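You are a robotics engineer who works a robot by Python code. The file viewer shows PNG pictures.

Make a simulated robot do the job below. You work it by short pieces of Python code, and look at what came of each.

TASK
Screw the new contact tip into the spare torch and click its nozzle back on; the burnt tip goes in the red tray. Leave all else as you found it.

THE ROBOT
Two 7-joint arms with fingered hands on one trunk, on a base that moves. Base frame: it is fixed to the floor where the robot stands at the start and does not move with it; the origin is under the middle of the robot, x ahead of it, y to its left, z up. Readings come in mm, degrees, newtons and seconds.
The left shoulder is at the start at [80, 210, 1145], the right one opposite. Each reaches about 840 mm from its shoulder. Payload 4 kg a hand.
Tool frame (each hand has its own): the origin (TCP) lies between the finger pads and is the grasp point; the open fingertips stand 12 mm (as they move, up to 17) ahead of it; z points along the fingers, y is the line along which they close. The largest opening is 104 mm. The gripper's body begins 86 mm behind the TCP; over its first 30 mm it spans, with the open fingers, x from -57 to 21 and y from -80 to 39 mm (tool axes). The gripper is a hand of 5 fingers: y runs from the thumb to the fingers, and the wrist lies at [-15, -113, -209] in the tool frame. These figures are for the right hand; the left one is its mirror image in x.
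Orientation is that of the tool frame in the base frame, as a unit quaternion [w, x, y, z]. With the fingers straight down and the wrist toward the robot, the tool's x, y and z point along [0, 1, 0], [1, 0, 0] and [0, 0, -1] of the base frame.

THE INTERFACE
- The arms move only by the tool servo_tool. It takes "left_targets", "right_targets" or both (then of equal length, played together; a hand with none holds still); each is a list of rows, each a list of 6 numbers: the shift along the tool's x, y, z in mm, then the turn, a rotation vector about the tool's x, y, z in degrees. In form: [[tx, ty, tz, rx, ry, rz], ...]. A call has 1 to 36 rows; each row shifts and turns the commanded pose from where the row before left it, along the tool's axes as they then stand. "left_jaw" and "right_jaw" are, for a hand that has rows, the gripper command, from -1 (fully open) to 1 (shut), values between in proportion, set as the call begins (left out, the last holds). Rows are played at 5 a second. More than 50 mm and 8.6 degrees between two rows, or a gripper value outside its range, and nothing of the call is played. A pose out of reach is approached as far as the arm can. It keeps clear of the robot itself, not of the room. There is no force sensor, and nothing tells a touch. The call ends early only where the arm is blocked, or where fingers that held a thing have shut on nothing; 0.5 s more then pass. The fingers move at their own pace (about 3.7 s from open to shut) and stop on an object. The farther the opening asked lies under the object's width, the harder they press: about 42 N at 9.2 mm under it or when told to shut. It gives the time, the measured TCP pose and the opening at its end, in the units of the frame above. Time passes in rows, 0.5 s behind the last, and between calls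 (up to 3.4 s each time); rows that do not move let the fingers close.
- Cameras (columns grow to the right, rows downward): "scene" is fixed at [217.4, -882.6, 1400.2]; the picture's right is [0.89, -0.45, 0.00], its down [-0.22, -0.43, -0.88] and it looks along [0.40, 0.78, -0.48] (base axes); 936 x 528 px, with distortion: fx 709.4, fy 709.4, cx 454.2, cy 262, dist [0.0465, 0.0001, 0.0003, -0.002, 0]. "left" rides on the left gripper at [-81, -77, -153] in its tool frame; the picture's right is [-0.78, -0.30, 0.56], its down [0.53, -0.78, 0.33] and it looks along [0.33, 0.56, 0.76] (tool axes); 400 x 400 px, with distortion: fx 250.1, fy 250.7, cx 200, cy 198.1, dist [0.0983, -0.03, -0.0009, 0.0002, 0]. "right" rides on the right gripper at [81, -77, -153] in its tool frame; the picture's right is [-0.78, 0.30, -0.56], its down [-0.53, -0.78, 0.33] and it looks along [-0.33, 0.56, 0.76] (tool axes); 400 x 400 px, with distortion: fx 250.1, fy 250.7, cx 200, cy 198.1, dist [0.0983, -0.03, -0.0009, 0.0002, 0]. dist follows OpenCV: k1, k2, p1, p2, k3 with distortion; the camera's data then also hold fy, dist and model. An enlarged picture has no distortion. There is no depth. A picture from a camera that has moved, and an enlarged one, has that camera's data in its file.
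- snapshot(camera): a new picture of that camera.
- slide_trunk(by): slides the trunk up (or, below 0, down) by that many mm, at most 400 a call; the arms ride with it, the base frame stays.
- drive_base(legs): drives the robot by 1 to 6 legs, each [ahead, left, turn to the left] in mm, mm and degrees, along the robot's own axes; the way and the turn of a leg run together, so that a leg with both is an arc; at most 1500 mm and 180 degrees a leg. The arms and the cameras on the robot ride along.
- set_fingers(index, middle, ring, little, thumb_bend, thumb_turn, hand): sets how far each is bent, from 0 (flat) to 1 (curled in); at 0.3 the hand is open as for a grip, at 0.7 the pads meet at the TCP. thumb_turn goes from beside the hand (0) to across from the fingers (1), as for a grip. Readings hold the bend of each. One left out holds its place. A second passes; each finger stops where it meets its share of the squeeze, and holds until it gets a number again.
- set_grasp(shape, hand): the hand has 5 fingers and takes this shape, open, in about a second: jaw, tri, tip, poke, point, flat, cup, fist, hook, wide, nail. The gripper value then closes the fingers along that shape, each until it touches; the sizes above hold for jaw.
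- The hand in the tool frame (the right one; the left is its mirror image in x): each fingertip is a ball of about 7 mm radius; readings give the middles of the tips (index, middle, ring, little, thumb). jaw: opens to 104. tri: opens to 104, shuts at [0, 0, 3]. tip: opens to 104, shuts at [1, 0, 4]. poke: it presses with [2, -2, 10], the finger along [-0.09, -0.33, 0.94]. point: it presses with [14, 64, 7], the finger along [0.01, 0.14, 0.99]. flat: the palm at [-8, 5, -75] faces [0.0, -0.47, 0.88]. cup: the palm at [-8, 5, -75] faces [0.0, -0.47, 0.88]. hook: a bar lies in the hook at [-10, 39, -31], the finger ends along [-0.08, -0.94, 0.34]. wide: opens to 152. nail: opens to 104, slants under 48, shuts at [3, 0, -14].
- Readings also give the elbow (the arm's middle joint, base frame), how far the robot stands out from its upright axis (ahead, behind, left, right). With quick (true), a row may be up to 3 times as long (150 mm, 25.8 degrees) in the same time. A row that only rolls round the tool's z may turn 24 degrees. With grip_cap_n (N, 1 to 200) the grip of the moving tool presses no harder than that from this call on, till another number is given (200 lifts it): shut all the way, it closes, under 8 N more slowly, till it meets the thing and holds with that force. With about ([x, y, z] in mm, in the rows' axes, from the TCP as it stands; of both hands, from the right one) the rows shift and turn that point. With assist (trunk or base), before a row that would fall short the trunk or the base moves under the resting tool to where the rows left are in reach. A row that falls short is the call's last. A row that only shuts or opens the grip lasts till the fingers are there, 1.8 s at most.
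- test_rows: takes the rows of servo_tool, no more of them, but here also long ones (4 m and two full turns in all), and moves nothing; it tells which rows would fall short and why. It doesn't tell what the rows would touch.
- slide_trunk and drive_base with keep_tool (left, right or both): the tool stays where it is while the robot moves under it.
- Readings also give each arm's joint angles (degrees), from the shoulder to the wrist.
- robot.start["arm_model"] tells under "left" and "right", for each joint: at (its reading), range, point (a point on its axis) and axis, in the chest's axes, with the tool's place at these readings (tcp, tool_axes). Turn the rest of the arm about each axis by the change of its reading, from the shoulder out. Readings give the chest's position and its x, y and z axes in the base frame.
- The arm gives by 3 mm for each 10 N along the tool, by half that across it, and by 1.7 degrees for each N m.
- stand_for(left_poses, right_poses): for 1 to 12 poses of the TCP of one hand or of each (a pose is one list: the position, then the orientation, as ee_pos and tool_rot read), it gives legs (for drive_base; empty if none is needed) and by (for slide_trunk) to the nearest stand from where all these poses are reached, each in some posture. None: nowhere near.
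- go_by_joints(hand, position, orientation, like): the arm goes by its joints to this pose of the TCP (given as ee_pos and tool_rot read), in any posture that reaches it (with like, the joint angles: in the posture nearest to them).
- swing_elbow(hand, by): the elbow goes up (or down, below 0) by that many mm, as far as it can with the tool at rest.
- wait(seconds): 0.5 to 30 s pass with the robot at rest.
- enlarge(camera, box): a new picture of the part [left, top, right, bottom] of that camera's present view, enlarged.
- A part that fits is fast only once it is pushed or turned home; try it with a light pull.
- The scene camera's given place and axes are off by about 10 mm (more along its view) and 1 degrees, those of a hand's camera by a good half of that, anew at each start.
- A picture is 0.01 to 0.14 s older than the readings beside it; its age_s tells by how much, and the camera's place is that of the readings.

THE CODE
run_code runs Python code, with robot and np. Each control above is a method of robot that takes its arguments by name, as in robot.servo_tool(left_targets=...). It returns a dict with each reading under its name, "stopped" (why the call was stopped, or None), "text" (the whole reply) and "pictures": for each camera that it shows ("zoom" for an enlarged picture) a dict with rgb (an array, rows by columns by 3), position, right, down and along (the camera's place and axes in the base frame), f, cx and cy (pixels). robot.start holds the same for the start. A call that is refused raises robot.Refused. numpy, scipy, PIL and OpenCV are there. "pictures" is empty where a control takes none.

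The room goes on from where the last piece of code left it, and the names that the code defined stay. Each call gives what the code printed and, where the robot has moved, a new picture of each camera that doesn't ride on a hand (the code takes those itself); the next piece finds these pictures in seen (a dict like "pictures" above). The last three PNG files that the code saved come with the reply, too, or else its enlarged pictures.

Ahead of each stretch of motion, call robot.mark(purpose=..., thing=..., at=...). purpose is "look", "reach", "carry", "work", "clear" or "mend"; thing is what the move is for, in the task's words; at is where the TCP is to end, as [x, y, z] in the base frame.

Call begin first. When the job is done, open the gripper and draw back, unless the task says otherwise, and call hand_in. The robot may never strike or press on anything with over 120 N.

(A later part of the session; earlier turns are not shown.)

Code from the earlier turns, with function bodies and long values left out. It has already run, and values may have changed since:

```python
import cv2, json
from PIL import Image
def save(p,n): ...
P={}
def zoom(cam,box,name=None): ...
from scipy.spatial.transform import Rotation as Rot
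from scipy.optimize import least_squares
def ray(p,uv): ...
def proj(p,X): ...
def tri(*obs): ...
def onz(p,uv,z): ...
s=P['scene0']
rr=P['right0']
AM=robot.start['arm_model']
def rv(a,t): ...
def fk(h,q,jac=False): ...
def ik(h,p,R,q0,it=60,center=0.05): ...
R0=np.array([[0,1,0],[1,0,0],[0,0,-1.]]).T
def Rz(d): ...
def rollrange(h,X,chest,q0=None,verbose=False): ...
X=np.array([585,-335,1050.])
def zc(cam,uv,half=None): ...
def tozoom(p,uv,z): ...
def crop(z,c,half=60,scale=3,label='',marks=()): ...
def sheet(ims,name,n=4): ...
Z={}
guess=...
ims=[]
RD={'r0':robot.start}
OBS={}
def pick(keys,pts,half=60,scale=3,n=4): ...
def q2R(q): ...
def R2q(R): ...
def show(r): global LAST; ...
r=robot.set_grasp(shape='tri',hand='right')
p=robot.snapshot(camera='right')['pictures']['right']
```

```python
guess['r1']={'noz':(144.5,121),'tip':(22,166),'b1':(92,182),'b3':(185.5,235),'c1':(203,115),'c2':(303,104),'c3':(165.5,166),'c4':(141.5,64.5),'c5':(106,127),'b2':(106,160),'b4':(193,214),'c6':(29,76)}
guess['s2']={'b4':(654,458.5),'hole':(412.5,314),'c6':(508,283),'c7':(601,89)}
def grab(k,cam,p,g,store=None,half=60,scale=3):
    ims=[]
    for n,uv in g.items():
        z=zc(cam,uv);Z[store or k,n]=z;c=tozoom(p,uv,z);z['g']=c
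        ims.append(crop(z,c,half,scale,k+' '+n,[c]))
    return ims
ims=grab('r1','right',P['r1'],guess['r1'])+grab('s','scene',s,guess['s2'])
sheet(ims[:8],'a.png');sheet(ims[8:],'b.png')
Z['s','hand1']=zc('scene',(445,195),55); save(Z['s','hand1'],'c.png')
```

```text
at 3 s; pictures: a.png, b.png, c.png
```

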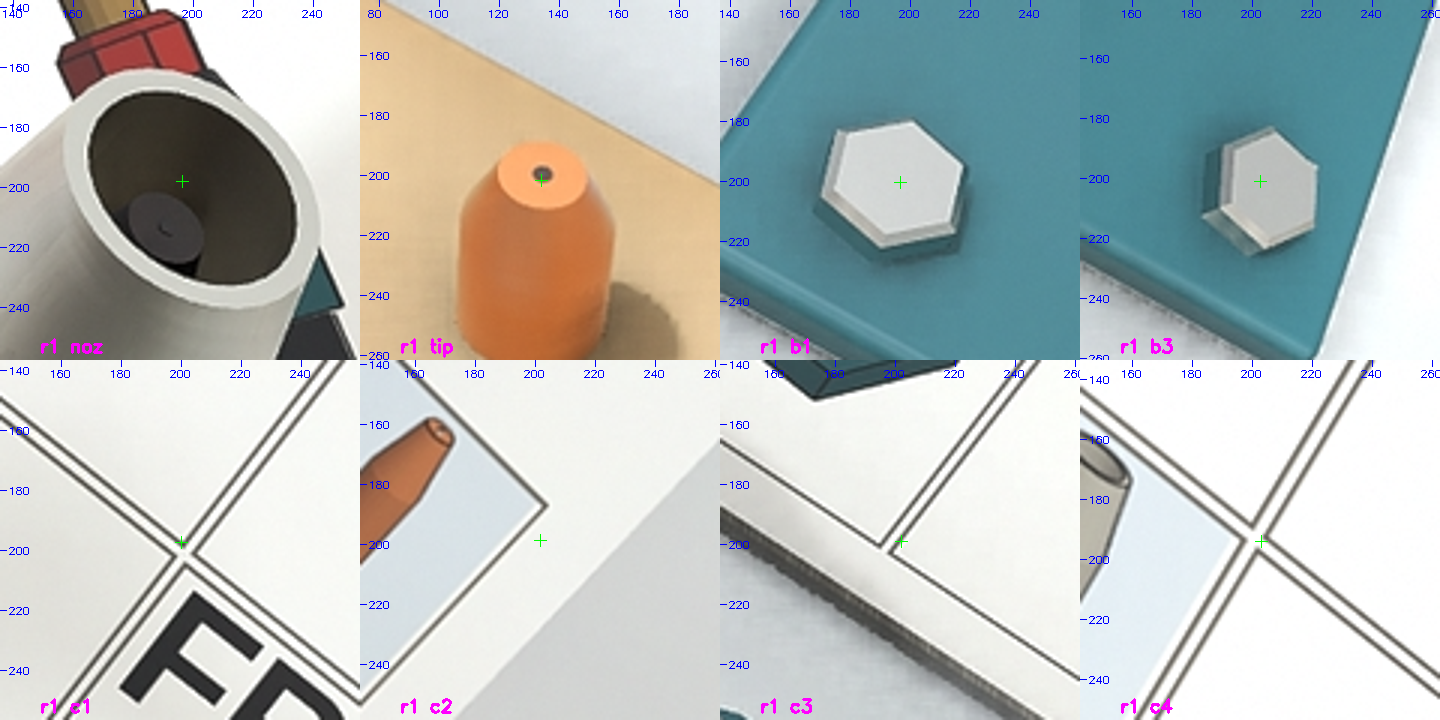

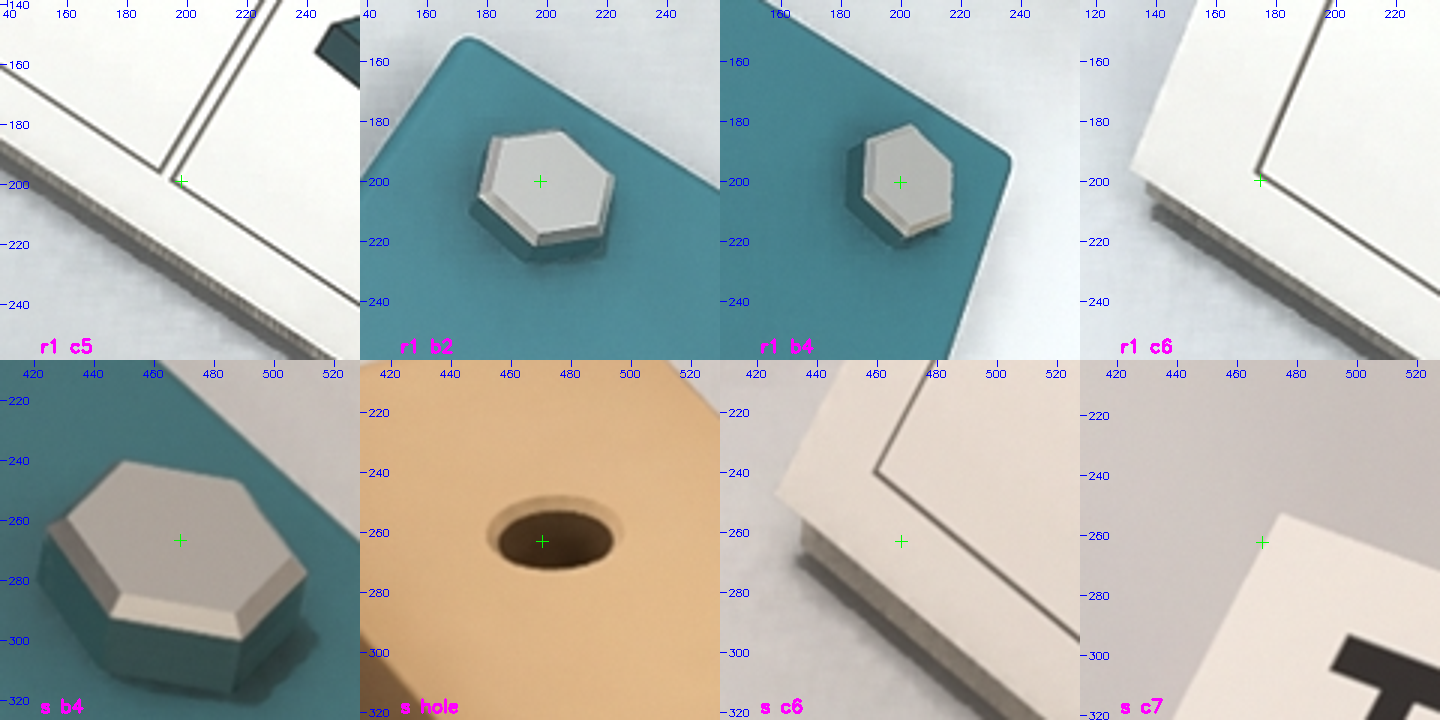

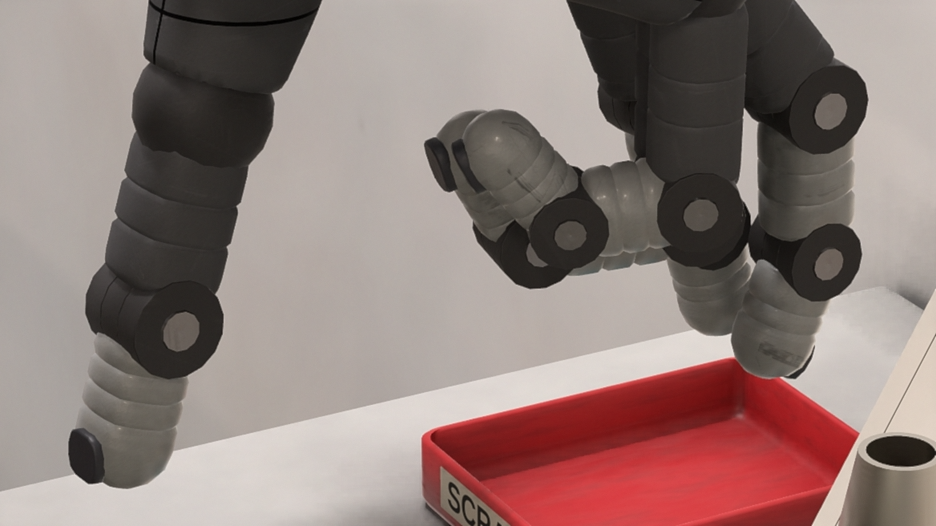

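```python
pick([('r1',n) for n in list(guess['r1'])[:8]],[(192.5,187.5),(542.5,174),(898,177),(1275,182),(185,554),(546,506),(884.5,550),(1255.5,539)])
pick([('r1',n) for n in list(guess['r1'])[8:]]+[('s',n) for n in guess['s2']],[(165.5,176),(551,182),(913,175),(1256,172),(180,536),(555,533),(875,472),(1282,513)])
TIPOBS=[('s',Z['s','hand1'],(770,340),RD['r1'],1),('s',Z['s','hand1'],(128,443),RD['r1'],4),('s',Z['s','hand1'],(712,298),RD['r1'],0),
        ('s',Z['s','hand0'],(143,455),RD['r0'],4),('s',Z['s','hand0'],(772,353),RD['r0'],2)]
def camR(p): return np.array([p['right'],p['down'],p['along']],float).T
def corr(p,d,e=None):
    R=camR(p);R=Rot.from_matrix(R).as_matrix();o=np.array(p['position'],float)+R@d[:3];R=R@Rot.from_rotvec(np.radians(d[3:])).as_matrix()
    if e is not None: o=o+e[:3];R=Rot.from_rotvec(np.radians(e[3:])).as_matrix()@R
    q=dict(p);q.update(position=o,right=R[:,0],down=R[:,1],along=R[:,2]);return q
CAL={}
EXTRA=[]
def BA(verbose=True):
    views=sorted({k for k,n in OBS if k!='s'})
    names=sorted({n for k,n in OBS if sum(1 for kk,nn in OBS if nn==n)>1})
    x0=np.r_[np.zeros(12+6*len(views)),np.concatenate([tri(*[(Z[k],OBS[k]) for k in OBS if k[1]==n])[0] for n in names])]
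    keys=[k for k in OBS if k[1] in names]
    def un(x): return x[:6],x[6:12],{v:x[12+6*i:18+6*i] for i,v in enumerate(views)},{n:x[12+6*len(views)+3*i:][:3] for i,n in enumerate(names)}
    def f(x):
        ds,dr,e,L=un(x);res=[];C={}
        for k in keys:
            if k[0] not in C: C[k[0]]=corr(Z[k],ds) if k[0]=='s' else corr(Z[k],dr,e[k[0]])
            c=dict(C[k[0]]);c.update(f=Z[k]['f'],cx=Z[k]['cx'],cy=Z[k]['cy'])
            res+=list((proj(c,L[k[1]])-OBS[k])/0.7)
        for v,z,uv,rd,i in TIPOBS:
            X=np.array(rd['right_ee_pos'])+q2R(rd['right_tool_rot'])@np.array(rd['right_fingertips'][i])
            c=corr(z,ds) if v=='s' else corr(z,dr,e.get(v))
            res+=list((proj(c,X)-uv)/8)
        res+=list(ds/[10,10,15,1,1,1])+list(dr/[6,6,8,.6,.6,.6])
        for v in views: res+=list(e[v]/[.4,.4,.4,.08,.08,.08])
        bs=[L[b][2] for b in('b1','b2','b3','b4') if b in L]
        res+=list((np.array(bs)-np.mean(bs))/0.1)
        for g in EXTRA: res+=list(g(ds,dr,e,L))
        return np.array(res)
    o=least_squares(f,x0);ds,dr,e,L=un(o.x);CAL.update(s=ds,r=dr,e=e,L=L)
    sd=np.sqrt(np.diag(np.linalg.inv(o.jac.T@o.jac)));_,_,_,Ls=un(sd)
    if verbose:
        print('cost',o.cost,'scene',ds,sd[:6],'\nright',dr,sd[6:12])
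        for v in views: print(v,e[v])
        for n in names: print(n,L[n],Ls[n])
        rs=o.fun[:2*len(keys)].reshape(-1,2)*.7
        print('big',[(k,r_) for k,r_ in zip(keys,rs) if np.abs(r_).max()>1.2])
        print('tips',o.fun[2*len(keys):][:2*len(TIPOBS)]*8)
BA()
sheet([crop(Z['r0','index'],(200,200),200,1),crop(Z['r0','thumb'],(200,200),200,1)],'a.png',2)
```

```text
cost 4.456022400232562 scene [ -8.84   4.79 -11.82  -0.3    0.28  -0.21] [4.12 1.56 3.84 0.13 0.39 0.24] 
right [  1.41  -0.74 -10.91   0.13   0.05  -0.13] [3.23 2.62 1.47 0.28 0.19 0.34]
r0 [-0.16 -0.11 -0.   -0.02  0.04 -0.06]
r1 [ 0.15  0.12  0.03  0.01 -0.04  0.06]
b1 [ 560.41 -318.23  894.92] [2.29 3.62 2.76]
b3 [ 566.64 -517.19  894.9 ] [2.3  3.21 2.76]
b4 [ 618.5  -515.47  894.92] [2.48 3.35 2.77]
c1 [ 742.64 -412.48 1007.06] [2.72 3.97 2.59]
c2 [ 811.91 -543.47 1120.3 ] [3.18 4.08 2.42]
c3 [ 677.67 -414.5   893.61] [2.56 3.72 2.87]
c4 [ 737.9 -279.  1007.3] [2.87 4.25 2.63]
c5 [ 672.87 -280.91  894.1 ] [2.96 4.03 3.17]
c6 [ 668.75 -147.7   893.73] [3.25 4.41 2.97]
noz [ 586.22 -332.65 1066.3 ] [2.19 3.62 2.27]
tip [ 513.94 -237.12  922.81] [2.41 3.77 2.67]
big []
tips [-1.38 -1.59 -2.18 -2.73  1.86 -0.34 -2.39  0.21  2.59  3.93]
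at 3 s; pictures: a.png
```

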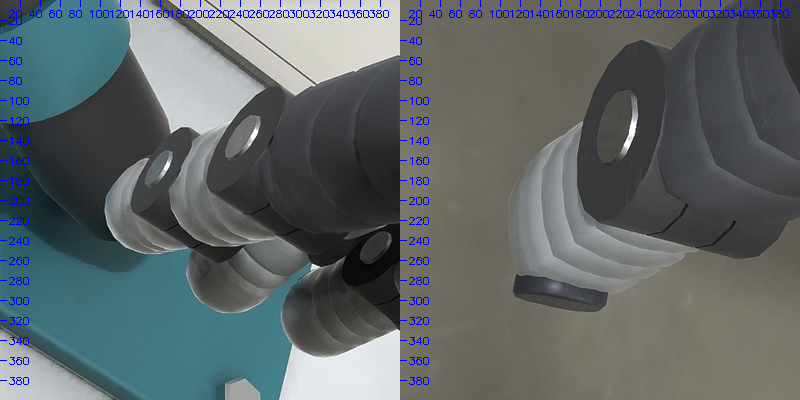

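```python
TIPOBS+=[('r0',Z['r0','index'],(150,208),RD['r0'],0),('r0',Z['r0','index'],(229,271),RD['r0'],1),('r0',Z['r0','index'],(322,315),RD['r0'],2),('r0',Z['r0','thumb'],(170,240),RD['r0'],4)]
BA()
CMD={'p':np.array([434.7,-417.6,1154.8]),'R':R0.copy()}
def rows_from(poses,p=None,R=None):
    p=CMD['p'] if p is None else p;R=CMD['R'] if R is None else R;rows=[]
    for pn,Rn in poses:
        rows.append([float(v) for v in np.r_[R.T@(pn-p),np.degrees(Rot.from_matrix(R.T@Rn).as_rotvec())]]);p,R=pn,Rn
    return rows
def ease(n,ramp=2):
    w=np.array([min(1,(i+1)/(ramp+1),(n-i)/(ramp+1)) for i in range(n)]);return np.cumsum(w)/w.sum()
def path(ctrl,R1=None,step=30,astep=7.5,rspan=(0,1)):
    "Bezier from the commanded pose through control points to the last one"
    pts=np.array([CMD['p']]+[np.array(c,float) for c in ctrl]);R1=CMD['R'] if R1 is None else R1
    ts=np.linspace(0,1,200);from scipy.special import comb
    N=len(pts)-1;B=sum(comb(N,i)*np.outer(ts**i*(1-ts)**(N-i),pts[i]) for i in range(N+1))
    sl=np.r_[0,np.cumsum(np.linalg.norm(np.diff(B,axis=0),axis=1))]+ts*1e-6
    w=Rot.from_matrix(R1@CMD['R'].T).as_rotvec();ang=np.degrees(np.linalg.norm(w))
    for n in range(1,37):
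        u=ease(n);m=np.diff(np.r_[0,u]).max()
        if m*sl[-1]<=step and m*ang/(rspan[1]-rspan[0])<=astep:break
    return [(np.array([np.interp(a*sl[-1],sl,B[:,j]) for j in range(3)]),Rot.from_rotvec(w*np.clip((a-rspan[0])/(rspan[1]-rspan[0]),0,1)).as_matrix()@CMD['R']) for a in u]
def play(poses,jaw=None,cap=None,quiet=False):
    kw={'right_targets':rows_from(poses)}
    if jaw is not None:kw['right_jaw']=float(jaw)
    if cap is not None:kw['grip_cap_n']=cap
    r=robot.servo_tool(**kw);CMD['p'],CMD['R']=poses[-1]
    show(r);print(' cmd',CMD['p'],'err',np.array(r['right_ee_pos'])-CMD['p'],'rot err',np.degrees(Rot.from_matrix(q2R(r['right_tool_rot'])@CMD['R'].T).as_rotvec()))
    if r['stopped']:print(r['text'])
    return r
def test(poses): print(robot.test_rows(right_targets=rows_from(poses))['text'])
def jw(w): return 1-2*w/104
ps=path([[560,-345,1150],[586,-333,1098]],Rz(-34)@R0)
test(ps)
r=play(ps,jaw=jw(56));RD['r2']=r
def rsnap(k):
    p=robot.snapshot(camera='right')['pictures']['right'];P[k]=p;RD[k]=LAST
    R=q2R(LAST['right_tool_rot']);print('cam in tool',R.T@(p['position']-LAST['right_ee_pos']),'vs cmd',CMD['R'].T@(p['position']-CMD['p']))
    Image.fromarray(p['rgb']).resize((800,800),Image.LANCZOS).save('right.png');return p
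p=rsnap('r2')
```

```text
cost 9.353693667591786 scene [-9.8   4.95 -9.7  -0.29  0.43 -0.19] [3.34 1.54 2.5  0.13 0.31 0.21] 
right [ 2.04 -0.89 -9.67  0.09  0.12 -0.02] [0.77 1.16 1.   0.25 0.17 0.28]
r0 [-0.13 -0.11  0.19 -0.02  0.03 -0.06]
r1 [ 0.12  0.11 -0.16  0.02 -0.04  0.06]
b1 [ 560.85 -319.58  895.98] [1.14 0.98 1.13]
b3 [ 566.58 -517.72  895.97] [1.11 1.02 1.13]
b4 [ 618.25 -516.13  895.99] [1.28 1.24 1.14]
c1 [ 742.05 -413.84 1007.79] [1.45 1.83 1.18]
c2 [ 810.65 -544.45 1120.64] [1.86 2.28 1.25]
c3 [ 677.44 -415.71  894.74] [1.34 1.49 1.3 ]
c4 [ 737.67 -280.89 1008.  ] [1.7  1.89 1.26]
c5 [ 672.88 -282.66  895.31] [1.93 1.57 1.83]
c6 [ 669.25 -149.9   894.73] [2.18 1.87 1.54]
noz [ 586.36 -333.99 1066.68] [0.99 1.03 0.79]
tip [ 514.74 -238.69  923.7 ] [1.37 1.   1.08]
big []
tips [ -4.37  -2.9   -7.15  -3.57  -1.46  -1.74  -7.34   1.88  -0.42   4.7   -7.35   8.12   0.38   0.97   5.74   5.53   7.65 -15.3 ]
every row is in reach
right fingertips at the last pose, as now bent (base frame): [[638.0, -356.0, 1096.0], [629.0, -372.0, 1095.0], [565.0, -348.0, 1149.0], [557.0, -357.0, 1155.0], [536.0, -298.0, 1097.0]]
t 5.9 stopped None pos [586.4, -330.3, 1098.4] yaw -34.1 z [-0.003, 0.001, -1.0] w 55.9
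 tips [[8.7, 35.7, 4.4], [-9.6, 35.3, 3.8], [-24.9, -7.1, -55.1], [-35.5, -7.6, -62.0], [0.0, -36.2, 2.6]] bend [0.48, 0.48, 0.95, 0.96, 0.49, 1.0]
 q [39.5, 62.5, -46.3, 86.7, 21.1, -101.8, 44.1] elbow [271.4, -384.6, 1125.6] chest [3.7, -1.5, 1275.6]
 cmd [ 586. -333. 1098.] err [0.4 2.7 0.4] rot err [ 0.05  0.16 -0.05]
cam in tool [  82.52  -76.9  -153.16] vs cmd [  85.17  -77.59 -153.7 ]
at 6 s; pictures: scene, right.png
```

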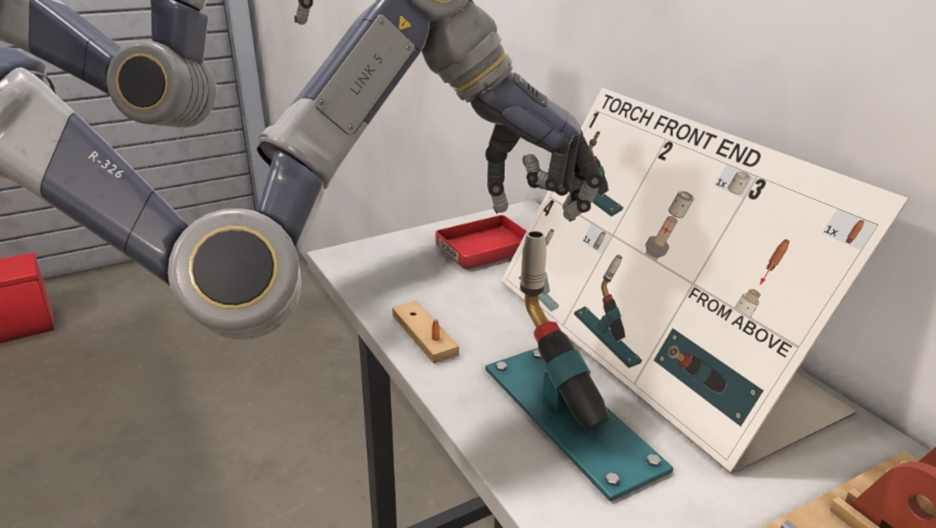

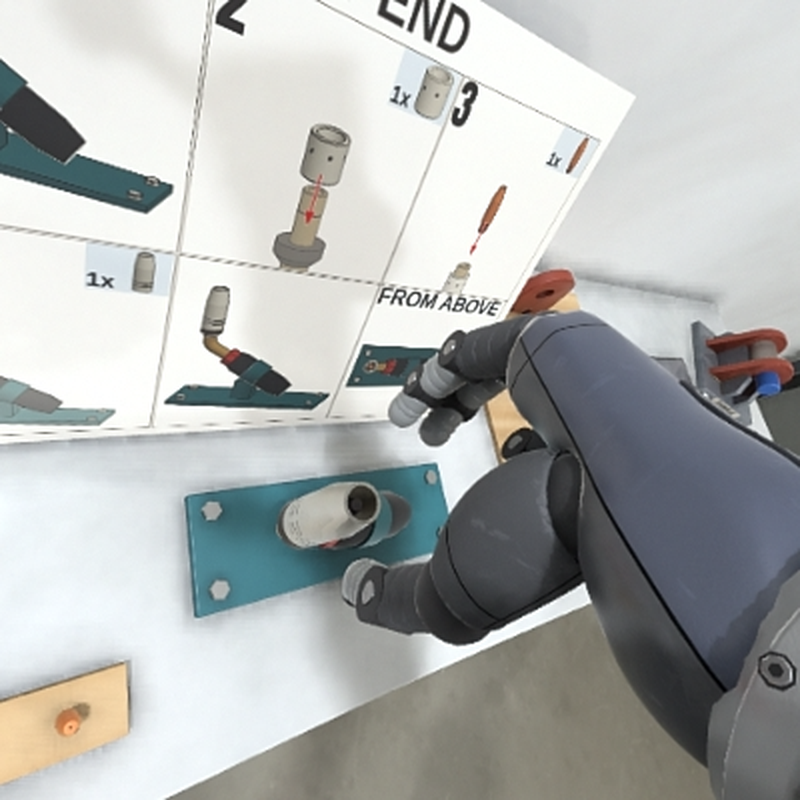

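```python
def cs(p): return corr(p,CAL['s'])
def cr(p,v=None): return corr(p,CAL['r'],CAL['e'].get(v))
CAL['L'].setdefault('b2',CAL['L']['b1']+CAL['L']['b4']-CAL['L']['b3'])
def grabL(k,names,half=60,scale=3):
    g={n:tuple(proj(cr(P[k]),CAL['L'][n])) for n in names}
    guess[k]=g;return grab(k,'right',P[k],g,half=half,scale=scale)
ims=grabL('r2',['noz','tip','b1','b2','b4','c1','c2','c3','c4','c5'])
sheet(ims[:8],'a.png');sheet(ims[8:],'b.png')
z=zc('scene',(536,245),60);Z['s','hand2']=z;save(z,'c.png')
for i in (0,1,4):
    X=np.array(LAST['right_ee_pos'])+q2R(LAST['right_tool_rot'])@np.array(LAST['right_fingertips'][i]);print(proj(cs(z),X))
```

```text
[617.01 100.53]
[617.21 130.41]
[312.95  91.04]
at 6 s; pictures: a.png, b.png, c.png
```

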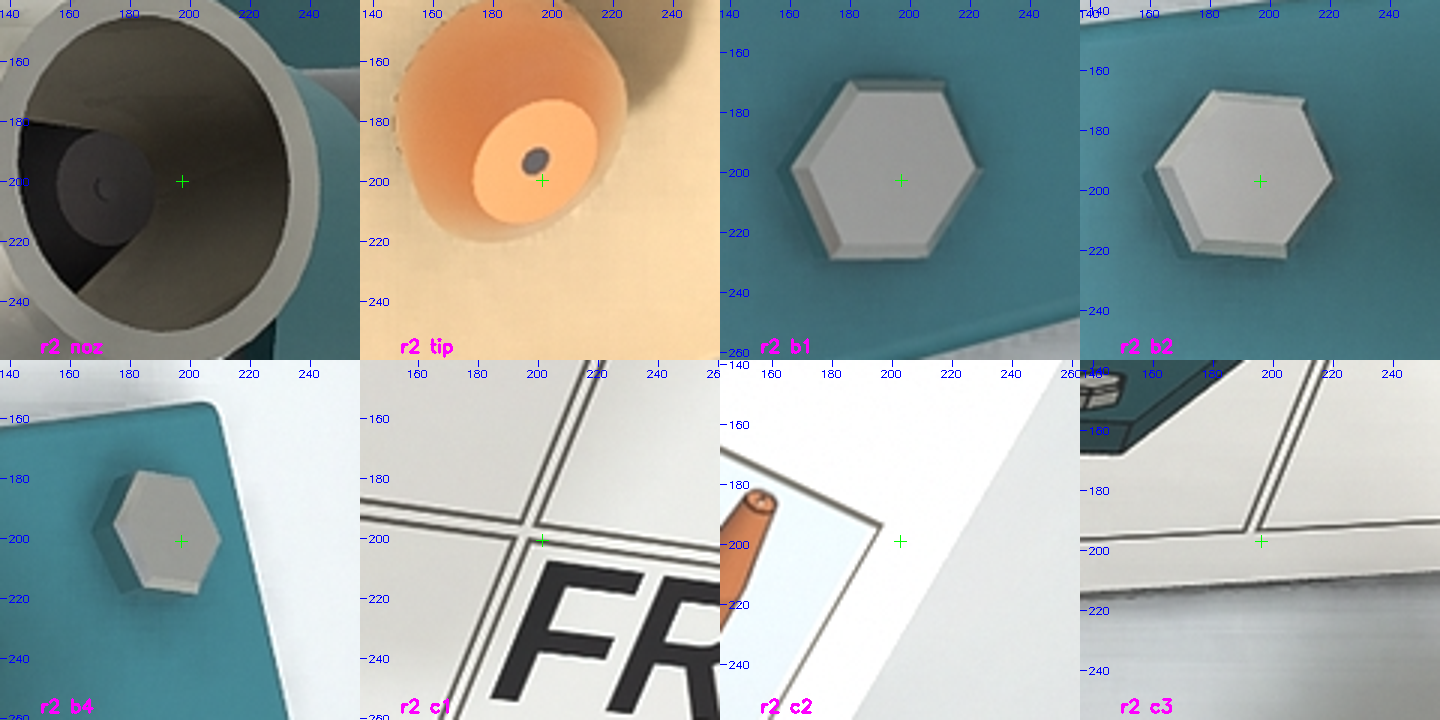

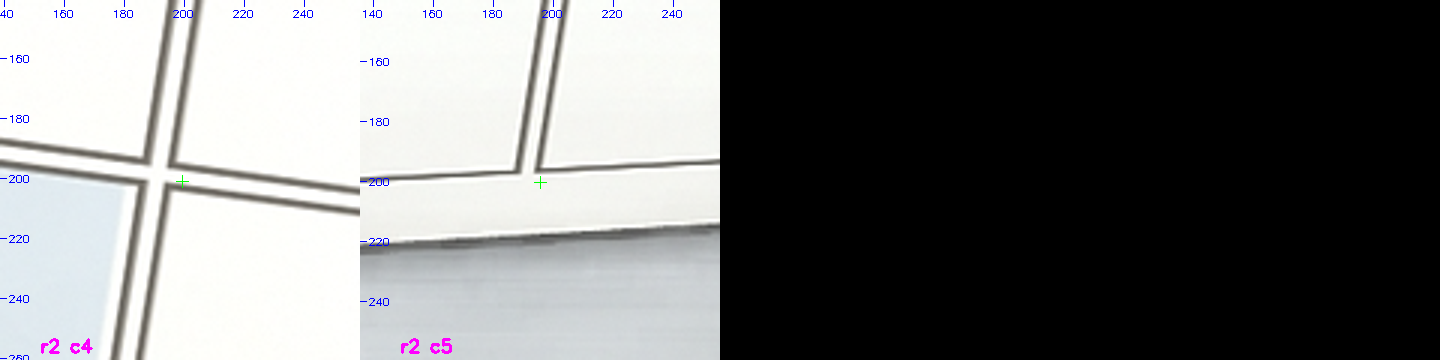

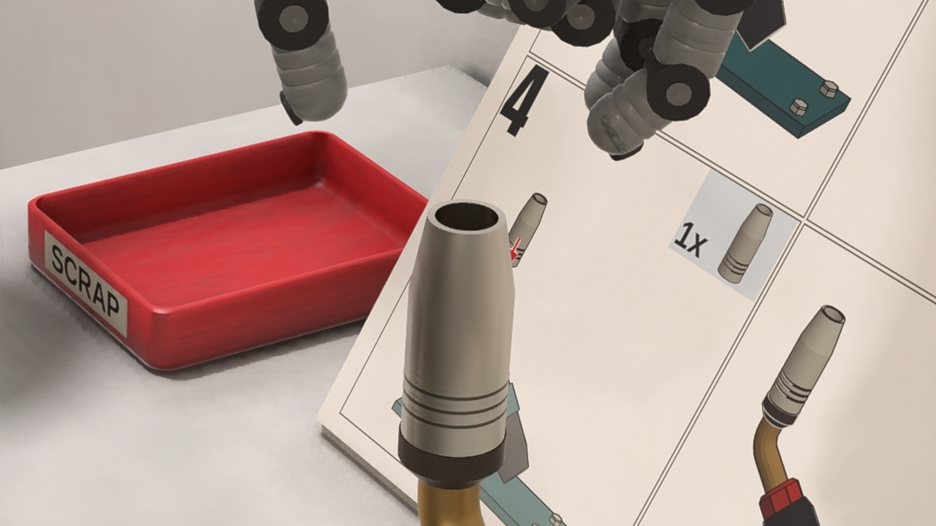

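```python
g=list(guess['r2'])
pick([('r2',n) for n in g[:8]],[(154.5,173.5),(536,161),(892,167.5),(1253,172),(168,526),(526,531),(881,526),(1251,531)])
pick([('r2',n) for n in g[8:]],[(157.5,173),(527.5,171.5)])
TIPOBS+=[('s',Z['s','hand2'],(617,128),RD['r2'],1),('s',Z['s','hand2'],(315,91),RD['r2'],4),('s',Z['s','hand2'],(614,99),RD['r2'],0)]
for v,pt in(('r1',(166,228)),('r2',(105,187))):
    Z[v,'burnt']=Z[v,'noz'];pick([(v,'burnt')],[pt])
BA()
def rings(z,X,prof,axis=(0,0,1),scale=2,box=None,col=(0,255,0),im=None):
    H,W=z['rgb'].shape[:2];box=box or (0,0,W,H)
    if im is None: im=np.array(Image.fromarray(z['rgb']).crop(box).resize(((box[2]-box[0])*scale,(box[3]-box[1])*scale),Image.BICUBIC)).copy()
    a=np.array(axis,float);a/=np.linalg.norm(a);u=np.cross(a,[0,1,0]);u/=np.linalg.norm(u);v=np.cross(a,u)
    for h,rad in prof:
        for t in np.linspace(0,2*np.pi,48,endpoint=False):
            q=proj(z,X+a*h+rad*(u*np.cos(t)+v*np.sin(t)))
            cv2.circle(im,(int(round((q[0]-box[0]+.5)*scale-.5)),int(round((q[1]-box[1]+.5)*scale-.5))),1,col,-1)
    return im
N=CAL['L']['noz']
prof=[(0,9),(-20,12.5),(-62,12.5),(-69,13)]
a=rings(cs(P['s_noz']),N,prof,box=(340,50,600,450));b=rings(cr(P['r_noz'],'r0'),N,prof)
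Image.fromarray(np.hstack([a,b])).save('a.png')
```

```text
cost 14.139321957426464 scene [ -8.07   3.22 -10.79  -0.45   0.29  -0.14] [1.72 1.14 1.71 0.09 0.15 0.11] 
right [ 2.09 -1.77 -9.96 -0.1   0.12 -0.21] [0.64 0.81 0.84 0.13 0.1  0.13]
r0 [-0.23 -0.14 -0.05 -0.    0.03 -0.02]
r1 [ 0.23  0.25 -0.26  0.05 -0.07  0.11]
r2 [-0.06 -0.08  0.34 -0.02  0.06 -0.09]
b1 [ 560.35 -319.68  895.24] [0.67 0.62 0.79]
b2 [ 611.98 -318.17  895.26] [0.75 0.68 0.8 ]
b3 [ 566.57 -518.09  895.3 ] [0.63 0.58 0.79]
b4 [ 618.34 -516.37  895.25] [0.73 0.64 0.8 ]
burnt [ 586.67 -333.69 1060.91] [0.61 0.59 0.63]
c1 [ 742.44 -413.53 1006.69] [0.87 0.81 0.73]
c2 [ 811.92 -544.   1119.7 ] [1.06 0.99 0.76]
c3 [ 677.29 -415.79  893.75] [0.8  0.71 0.86]
c4 [ 737.99 -280.2  1006.57] [0.97 0.91 0.78]
c5 [ 672.85 -282.48  893.65] [0.91 0.82 0.92]
c6 [ 668.55 -149.66  893.4 ] [1.19 1.08 1.06]
noz [ 586.56 -333.58 1066.  ] [0.61 0.58 0.58]
tip [ 514.19 -238.68  922.95] [0.77 0.73 0.75]
big []
tips [ -6.2   -2.5   -8.45  -1.92  -3.03  -1.45  -6.99   0.92  -1.16   3.32  -6.24   8.37   1.21   1.37   6.31   6.21   6.4  -16.1    0.01   0.84  -1.89  -1.34
   2.98  -0.19]
at 6 s; pictures: a.png
```

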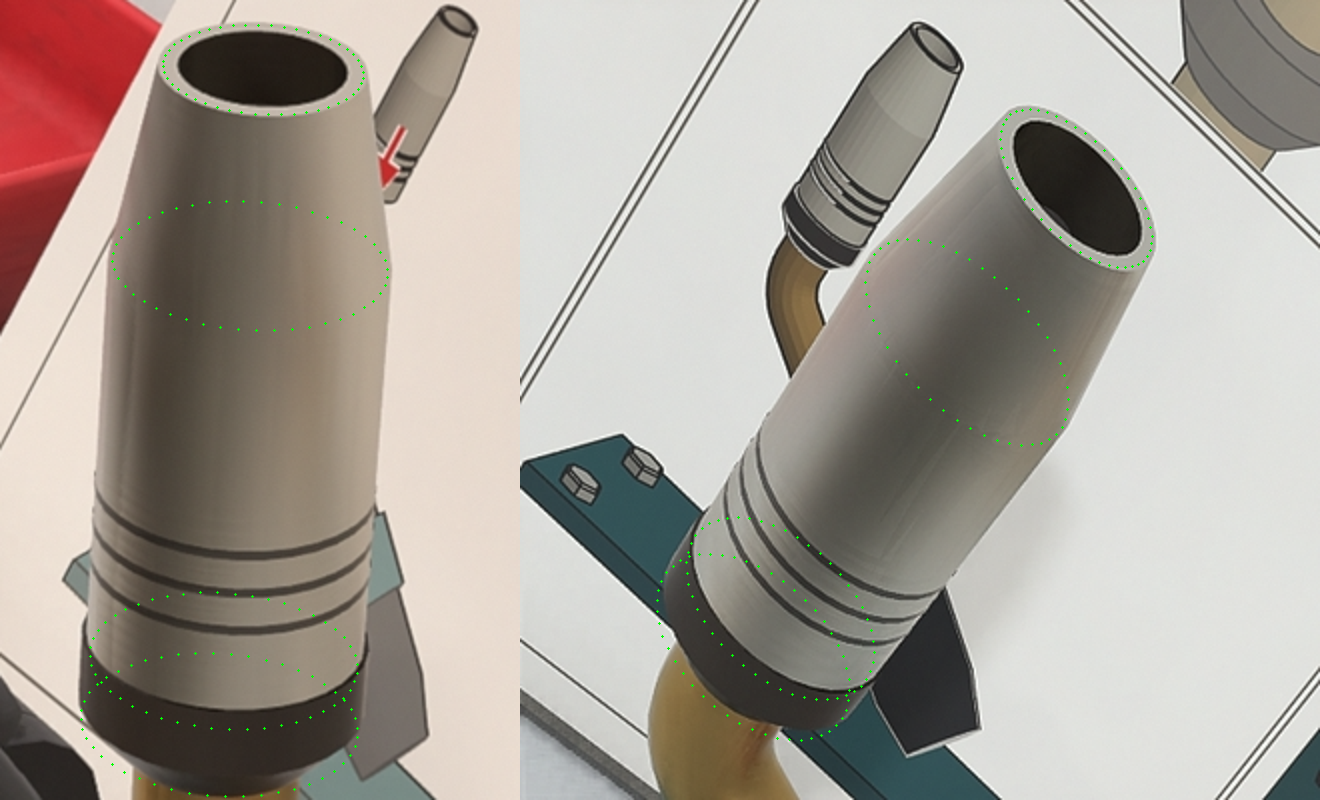

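```python
st=cs(P['s_tip']);rt=cr(P['r_tip'],'r0')
c1=tri((st,(457,417)),(rt,(229,378)));c2=tri((st,(637,359)),(rt,(335,259)));print(c1,c2)
def zat(p,uv,xy):
    o,d=ray(p,uv);t=(np.array(xy[:2])-o[:2])@d[:2]/(d[:2]@d[:2]);return o+t*d
print(zat(st,(459,480),c1[0]),zat(st,(637,422),c2[0]))
CMD['p']=np.array([586.3,-330.5,1098.3])
AX=np.array([586.6,-333.6])
Rn=Rz(-34)@R0
r=play(path([[*AX,1080],[*AX,1038]],step=18))
p=rsnap('r3');z=zc('scene',(536,255),60);save(z,'c.png')
```

```text
(array([ 497.73, -266.47,  895.45]), [0.02, 0.02]) (array([ 532.5 , -265.75,  895.74]), [0.08, 0.08])
[ 497.9  -266.55  882.12] [ 532.64 -265.83  882.37]
t 7.6 stopped None pos [585.9, -335.2, 1039.8] yaw -34.1 z [-0.002, 0.004, -1.0] w 55.9
 tips [[8.7, 35.7, 4.4], [-9.6, 35.3, 3.8], [-24.9, -7.1, -55.1], [-35.5, -7.6, -62.0], [0.0, -36.2, 2.6]] bend [0.48, 0.48, 0.95, 0.96, 0.49, 1.0]
 q [42.5, 54.6, -50.5, 87.1, 17.2, -94.5, 44.7] elbow [244.3, -382.0, 1092.7] chest [3.7, -1.5, 1275.5]
 cmd [ 586.6 -333.6 1038. ] err [-0.7 -1.6  1.8] rot err [ 0.2   0.11 -0.05]
cam in tool [  81.92  -78.15 -150.57] vs cmd [  79.99  -77.23 -152.8 ]
at 8 s; pictures: scene, right.png, c.png
```

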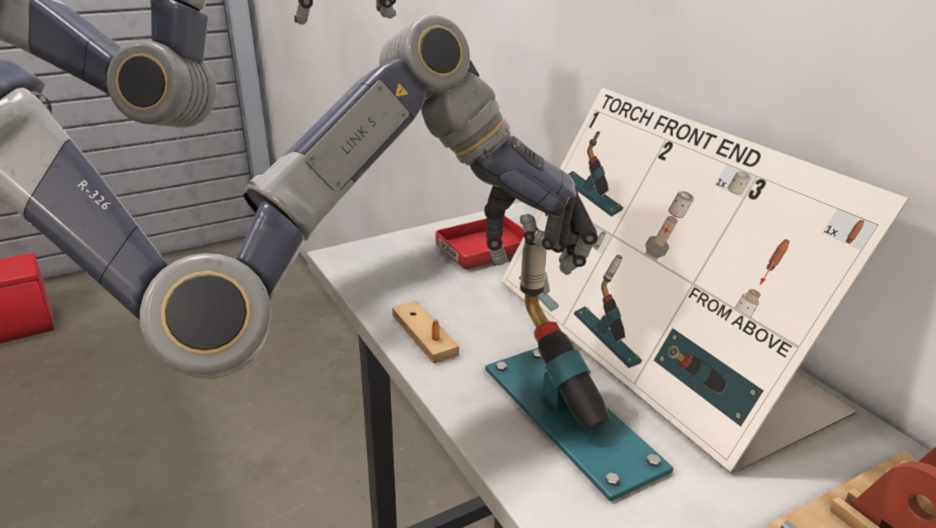

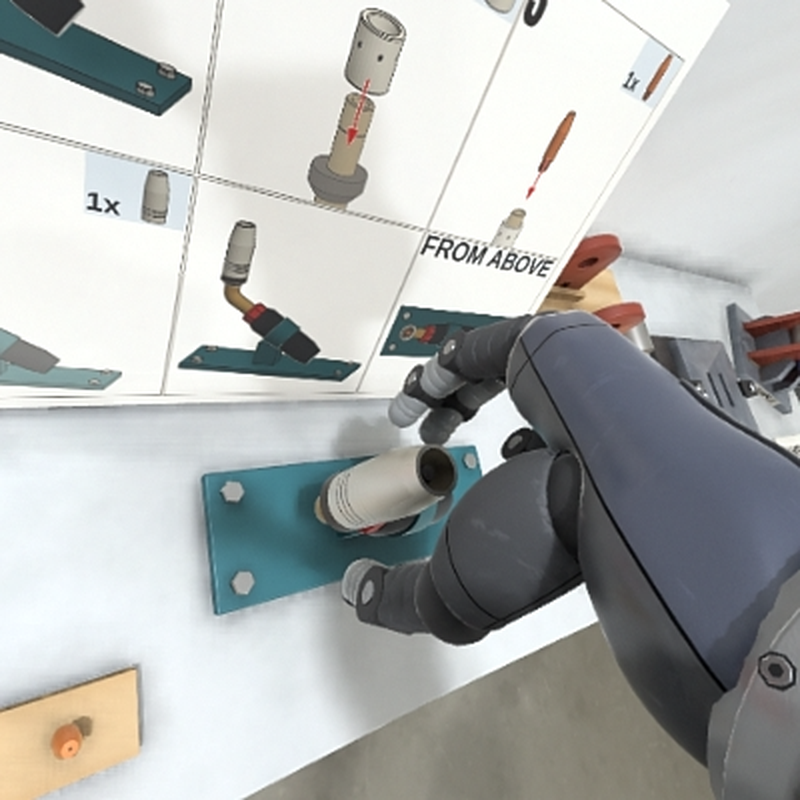

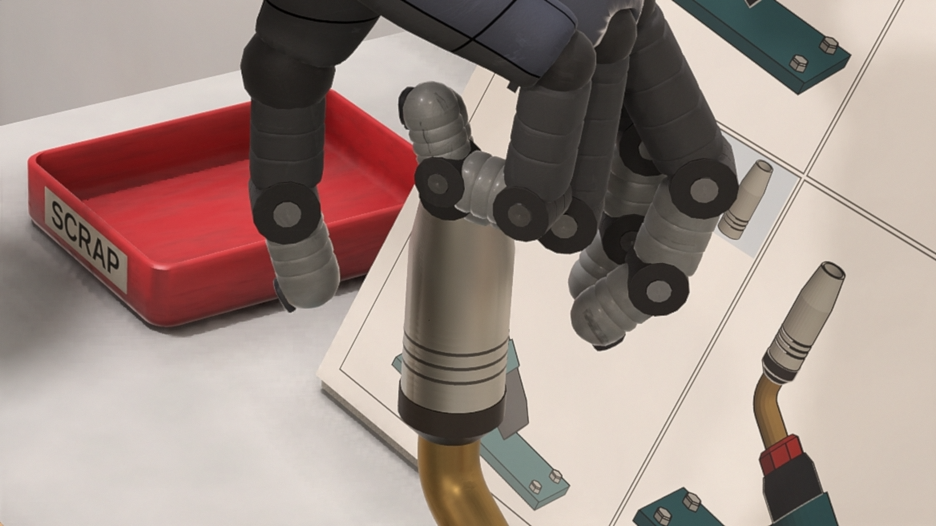

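```python
LOG=[(P['right0'],robot.start),(P['r1'],RD['r1']),(P['r2'],RD['r2']),(P['r3'],RD['r3'])]
def mount():
    ts=[];Rs=[]
    for p,rd in LOG:
        R=q2R(rd['right_tool_rot']);Rs.append(R.T@camR(p))
    Rm=Rot.from_matrix(np.array(Rs)).mean().as_matrix()
    for p,rd in LOG:
        R=camR(p)@Rm.T;ts.append(R.T@(p['position']-rd['right_ee_pos']))
    t=np.mean(ts,0);nom=np.array([81,-77,-153.])
    w=len(ts)/(len(ts)+12);return np.clip(nom+w*(t-nom),nom-.5,nom+.5),Rm,t
def toolpose(p,v=None):
    t,Rm,_=mount()
    if v in CAL['e']: p=corr(p,np.zeros(6),CAL['e'][v])
    R=Rot.from_matrix(camR(p)@Rm.T).as_matrix();return p['position']-R@t,R
print(mount())
for p,rd in LOG:
    t,R=toolpose(p);print(t,rd['right_ee_pos'],np.degrees(Rot.from_matrix(R@R0.T).as_rotvec()),np.degrees(Rot.from_matrix(q2R(rd['right_tool_rot'])@R0.T).as_rotvec()))
ims=grabL('r3',['noz','tip','b1','b2','c1','c2','c3','c4'],half=90,scale=2);sheet(ims,'a.png')
```

```text
(array([  81.4 ,  -76.94, -152.87]), array([[-0.78, -0.54, -0.33],
       [ 0.3 , -0.78,  0.56],
       [-0.56,  0.33,  0.76]]), array([  82.58,  -76.74, -152.48]))
[ 435.69 -415.54 1025.67] [434.7, -417.7, 1025.5] [ 0.08 -0.04 -0.05] [0. 0. 0.]
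[ 434.59 -416.12 1154.72] [434.2, -417.2, 1154.8] [ 0.1   0.13 -0.22] [0. 0. 0.]
[ 587.48 -329.32 1098.69] [586.4, -330.3, 1098.4] [  0.02   0.12 -33.9 ] [  0.     0.16 -34.05]
[ 585.18 -334.59 1037.87] [585.9, -335.2, 1039.8] [ -0.06   0.18 -33.94] [  0.16   0.16 -34.05]
at 8 s; pictures: a.png
```

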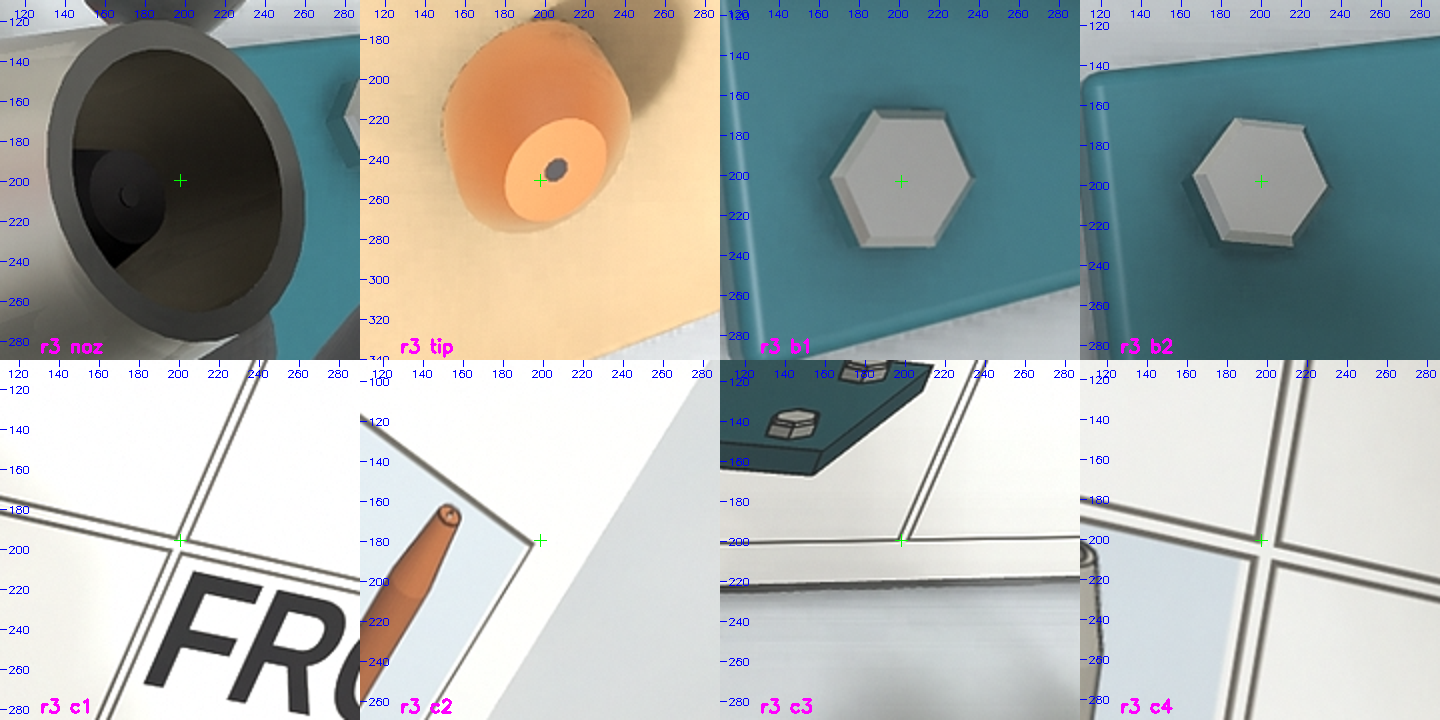

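```python
pick([('r3',n) for n in guess['r3']],[(177,181),(556,170),(908,177),(1264,179),(178,546),(534,544),(903,540),(1267,552)],half=90,scale=2)
Z['r3','burnt']=Z['r3','noz'];pick([('r3','burnt')],[(128,196)],half=90,scale=2)
BA()
for v in('r2','r3'):
    t,R=toolpose(P[v],v);print(v,t,R.T@(CAL['L']['noz']-t))
```

```text
cost 21.297021452357402 scene [ -8.66   2.63 -11.44  -0.5    0.33  -0.05] [1.58 1.09 1.56 0.08 0.14 0.11] 
right [  2.08  -2.4  -10.41  -0.24   0.13  -0.17] [0.62 0.76 0.8  0.12 0.09 0.12]
r0 [-0.31 -0.23 -0.24 -0.01  0.04 -0.01]
r1 [ 0.32  0.19 -0.32  0.05 -0.07  0.12]
r2 [ 0.01 -0.29 -0.09 -0.05  0.05 -0.07]
r3 [ 0.    0.34  0.68  0.04  0.   -0.04]
b1 [ 560.29 -319.76  894.96] [0.63 0.59 0.74]
b2 [ 612.02 -318.17  894.96] [0.7  0.62 0.75]
b3 [ 566.22 -518.37  895.03] [0.57 0.52 0.74]
b4 [ 618.03 -516.73  894.95] [0.65 0.57 0.75]
burnt [ 586.8  -333.75 1060.94] [0.58 0.56 0.61]
c1 [ 742.54 -413.92 1006.29] [0.78 0.72 0.69]
c2 [ 812.07 -544.58 1119.4 ] [0.93 0.88 0.73]
c3 [ 677.19 -416.14  893.35] [0.72 0.64 0.8 ]
c4 [ 738.24 -280.5  1006.19] [0.89 0.82 0.74]
c5 [ 672.99 -282.68  893.14] [0.85 0.74 0.86]
c6 [ 668.82 -149.73  892.95] [1.12 0.99 1.  ]
noz [ 586.7  -333.62 1065.88] [0.58 0.54 0.57]
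tip [ 514.23 -238.58  922.74] [0.74 0.69 0.71]
big []
tips [ -6.28  -2.04  -7.42  -0.33  -3.17  -0.94  -5.37   1.39  -0.55   2.76  -6.     7.99   1.34   0.81   6.3    5.5    7.83 -17.68  -0.82   0.26  -2.51  -1.49
   2.06  -0.8 ]
r2 [ 587.24 -329.77 1098.68] [-3.45  1.77 32.8 ]
r3 [ 585.09 -334.16 1038.48] [  1.31   0.94 -27.4 ]
at 8 s; pictures: none, as the robot has not moved
```

```python
CMD['p']=np.array([585.1,-334.2,1038.3])
tgt=np.array([586.5,-333.0,1038.3])
r=play([(tgt,CMD['R'])]*7,jaw=1)
def look(k,uv=(536,255),half=60):
    p=rsnap(k);LOG.append((p,LAST));t,R=toolpose(p);print(' tool by cam',t,np.degrees(Rot.from_matrix(R@CMD['R'].T).as_rotvec()))
    z=zc('scene',uv,half);Z['s',k]=z;save(z,'c.png');return p
look('r4');
```

```text
t 9.5 stopped None pos [586.5, -333.9, 1038.3] yaw -34.1 z [-0.004, 0.003, -1.0] w 21.2
 tips [[9.2, 18.6, 4.2], [-8.9, 15.7, 3.5], [-25.2, -7.9, -56.6], [-35.5, -7.6, -62.0], [0.0, -19.3, 2.1]] bend [0.62, 0.63, 0.95, 0.96, 0.61, 1.0]
 q [42.2, 54.8, -50.5, 86.8, 17.1, -94.5, 44.8] elbow [248.0, -381.1, 1091.9] chest [3.8, -1.5, 1275.5]
 cmd [ 586.5 -333.  1038.3] err [ 0.  -0.9  0. ] rot err [ 0.15  0.21 -0.05]
cam in tool [  81.66  -77.58 -153.45] vs cmd [  80.96  -76.32 -153.8 ]
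 tool by cam [ 586.21 -333.37 1038.86] [0.14 0.22 0.  ]
at 9 s; pictures: scene, right.png, c.png
```

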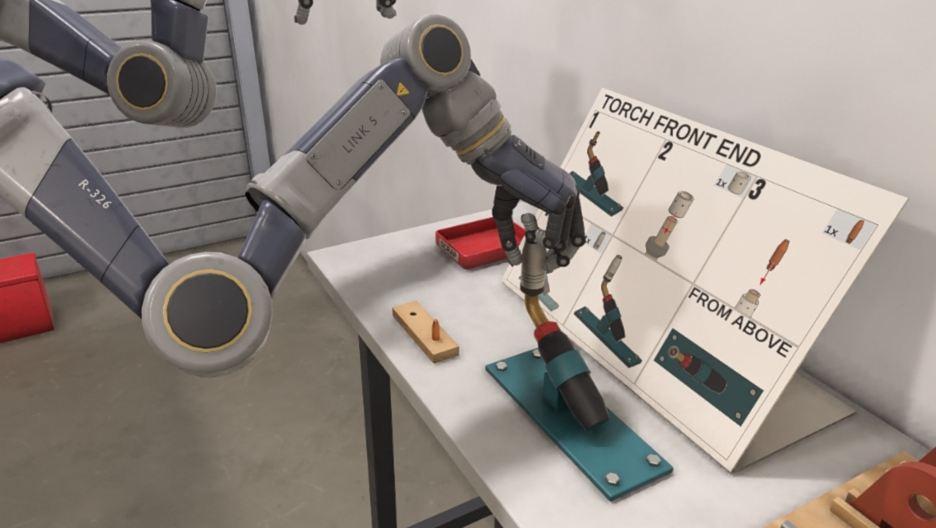

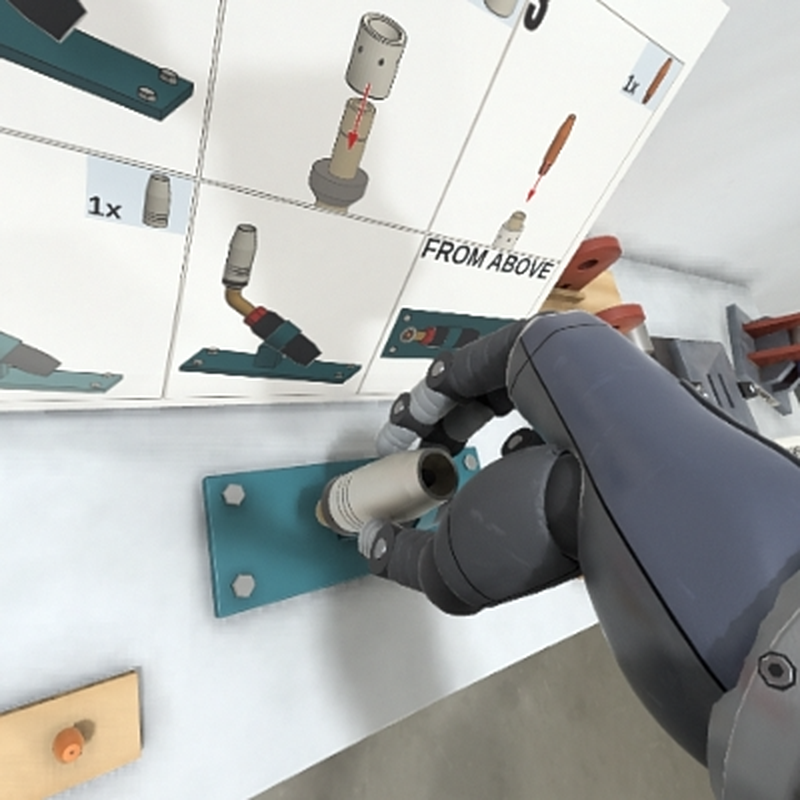

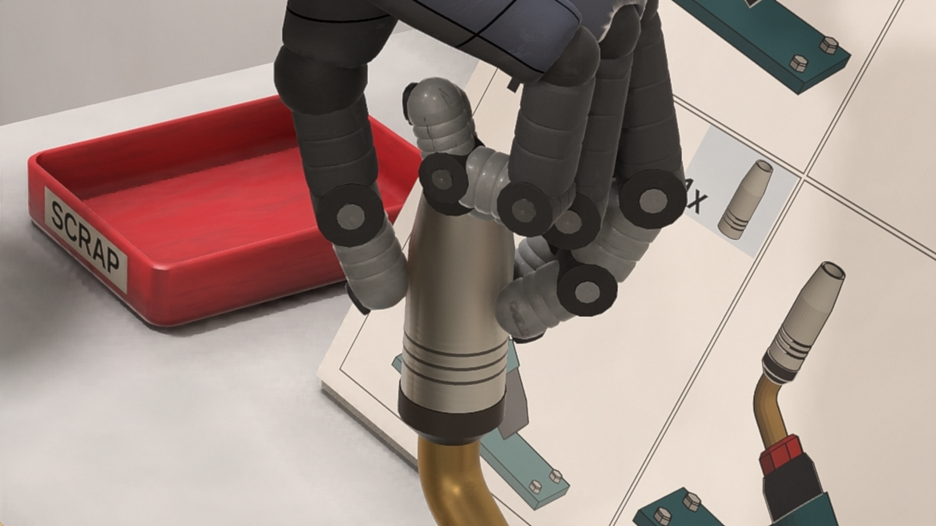

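```python
Z['r4','grip']=zc('right',(198,245),45)
robot.mark(purpose='work',thing='nozzle',at=[586.5,-333,1064])
r=play(path([CMD['p']+[0,0,26]],step=4))
look('r5');
Z['r5','grip']=zc('right',(198,245),45)
sheet([crop(Z[v,'grip'],(200,200),200,2) for v in('r4','r5')],'right.png',2)
```

```text
t 11.7 stopped None pos [586.9, -333.8, 1064.7] yaw -34.1 z [-0.004, 0.003, -1.0] w 13.5
 tips [[10.5, 16.9, 3.6], [-10.0, 14.8, 4.1], [-24.7, -4.9, -64.6], [-37.2, -4.5, -70.6], [-0.7, -14.5, 1.8]] bend [0.62, 0.64, 1.0, 1.0, 0.63, 1.0]
 q [40.9, 57.9, -48.3, 87.0, 18.7, -97.8, 44.3] elbow [257.1, -383.5, 1102.6] chest [3.8, -1.4, 1275.5]
 cmd [ 586.5 -333.  1064.3] err [ 0.4 -0.8  0.4] rot err [ 0.15  0.21 -0.05]
cam in tool [  81.43  -79.36 -153.24] vs cmd [  81.04  -77.82 -154.  ]
 tool by cam [ 585.01 -332.66 1065.12] [0.09 0.28 0.03]
at 12 s; pictures: scene, c.png, right.png
```

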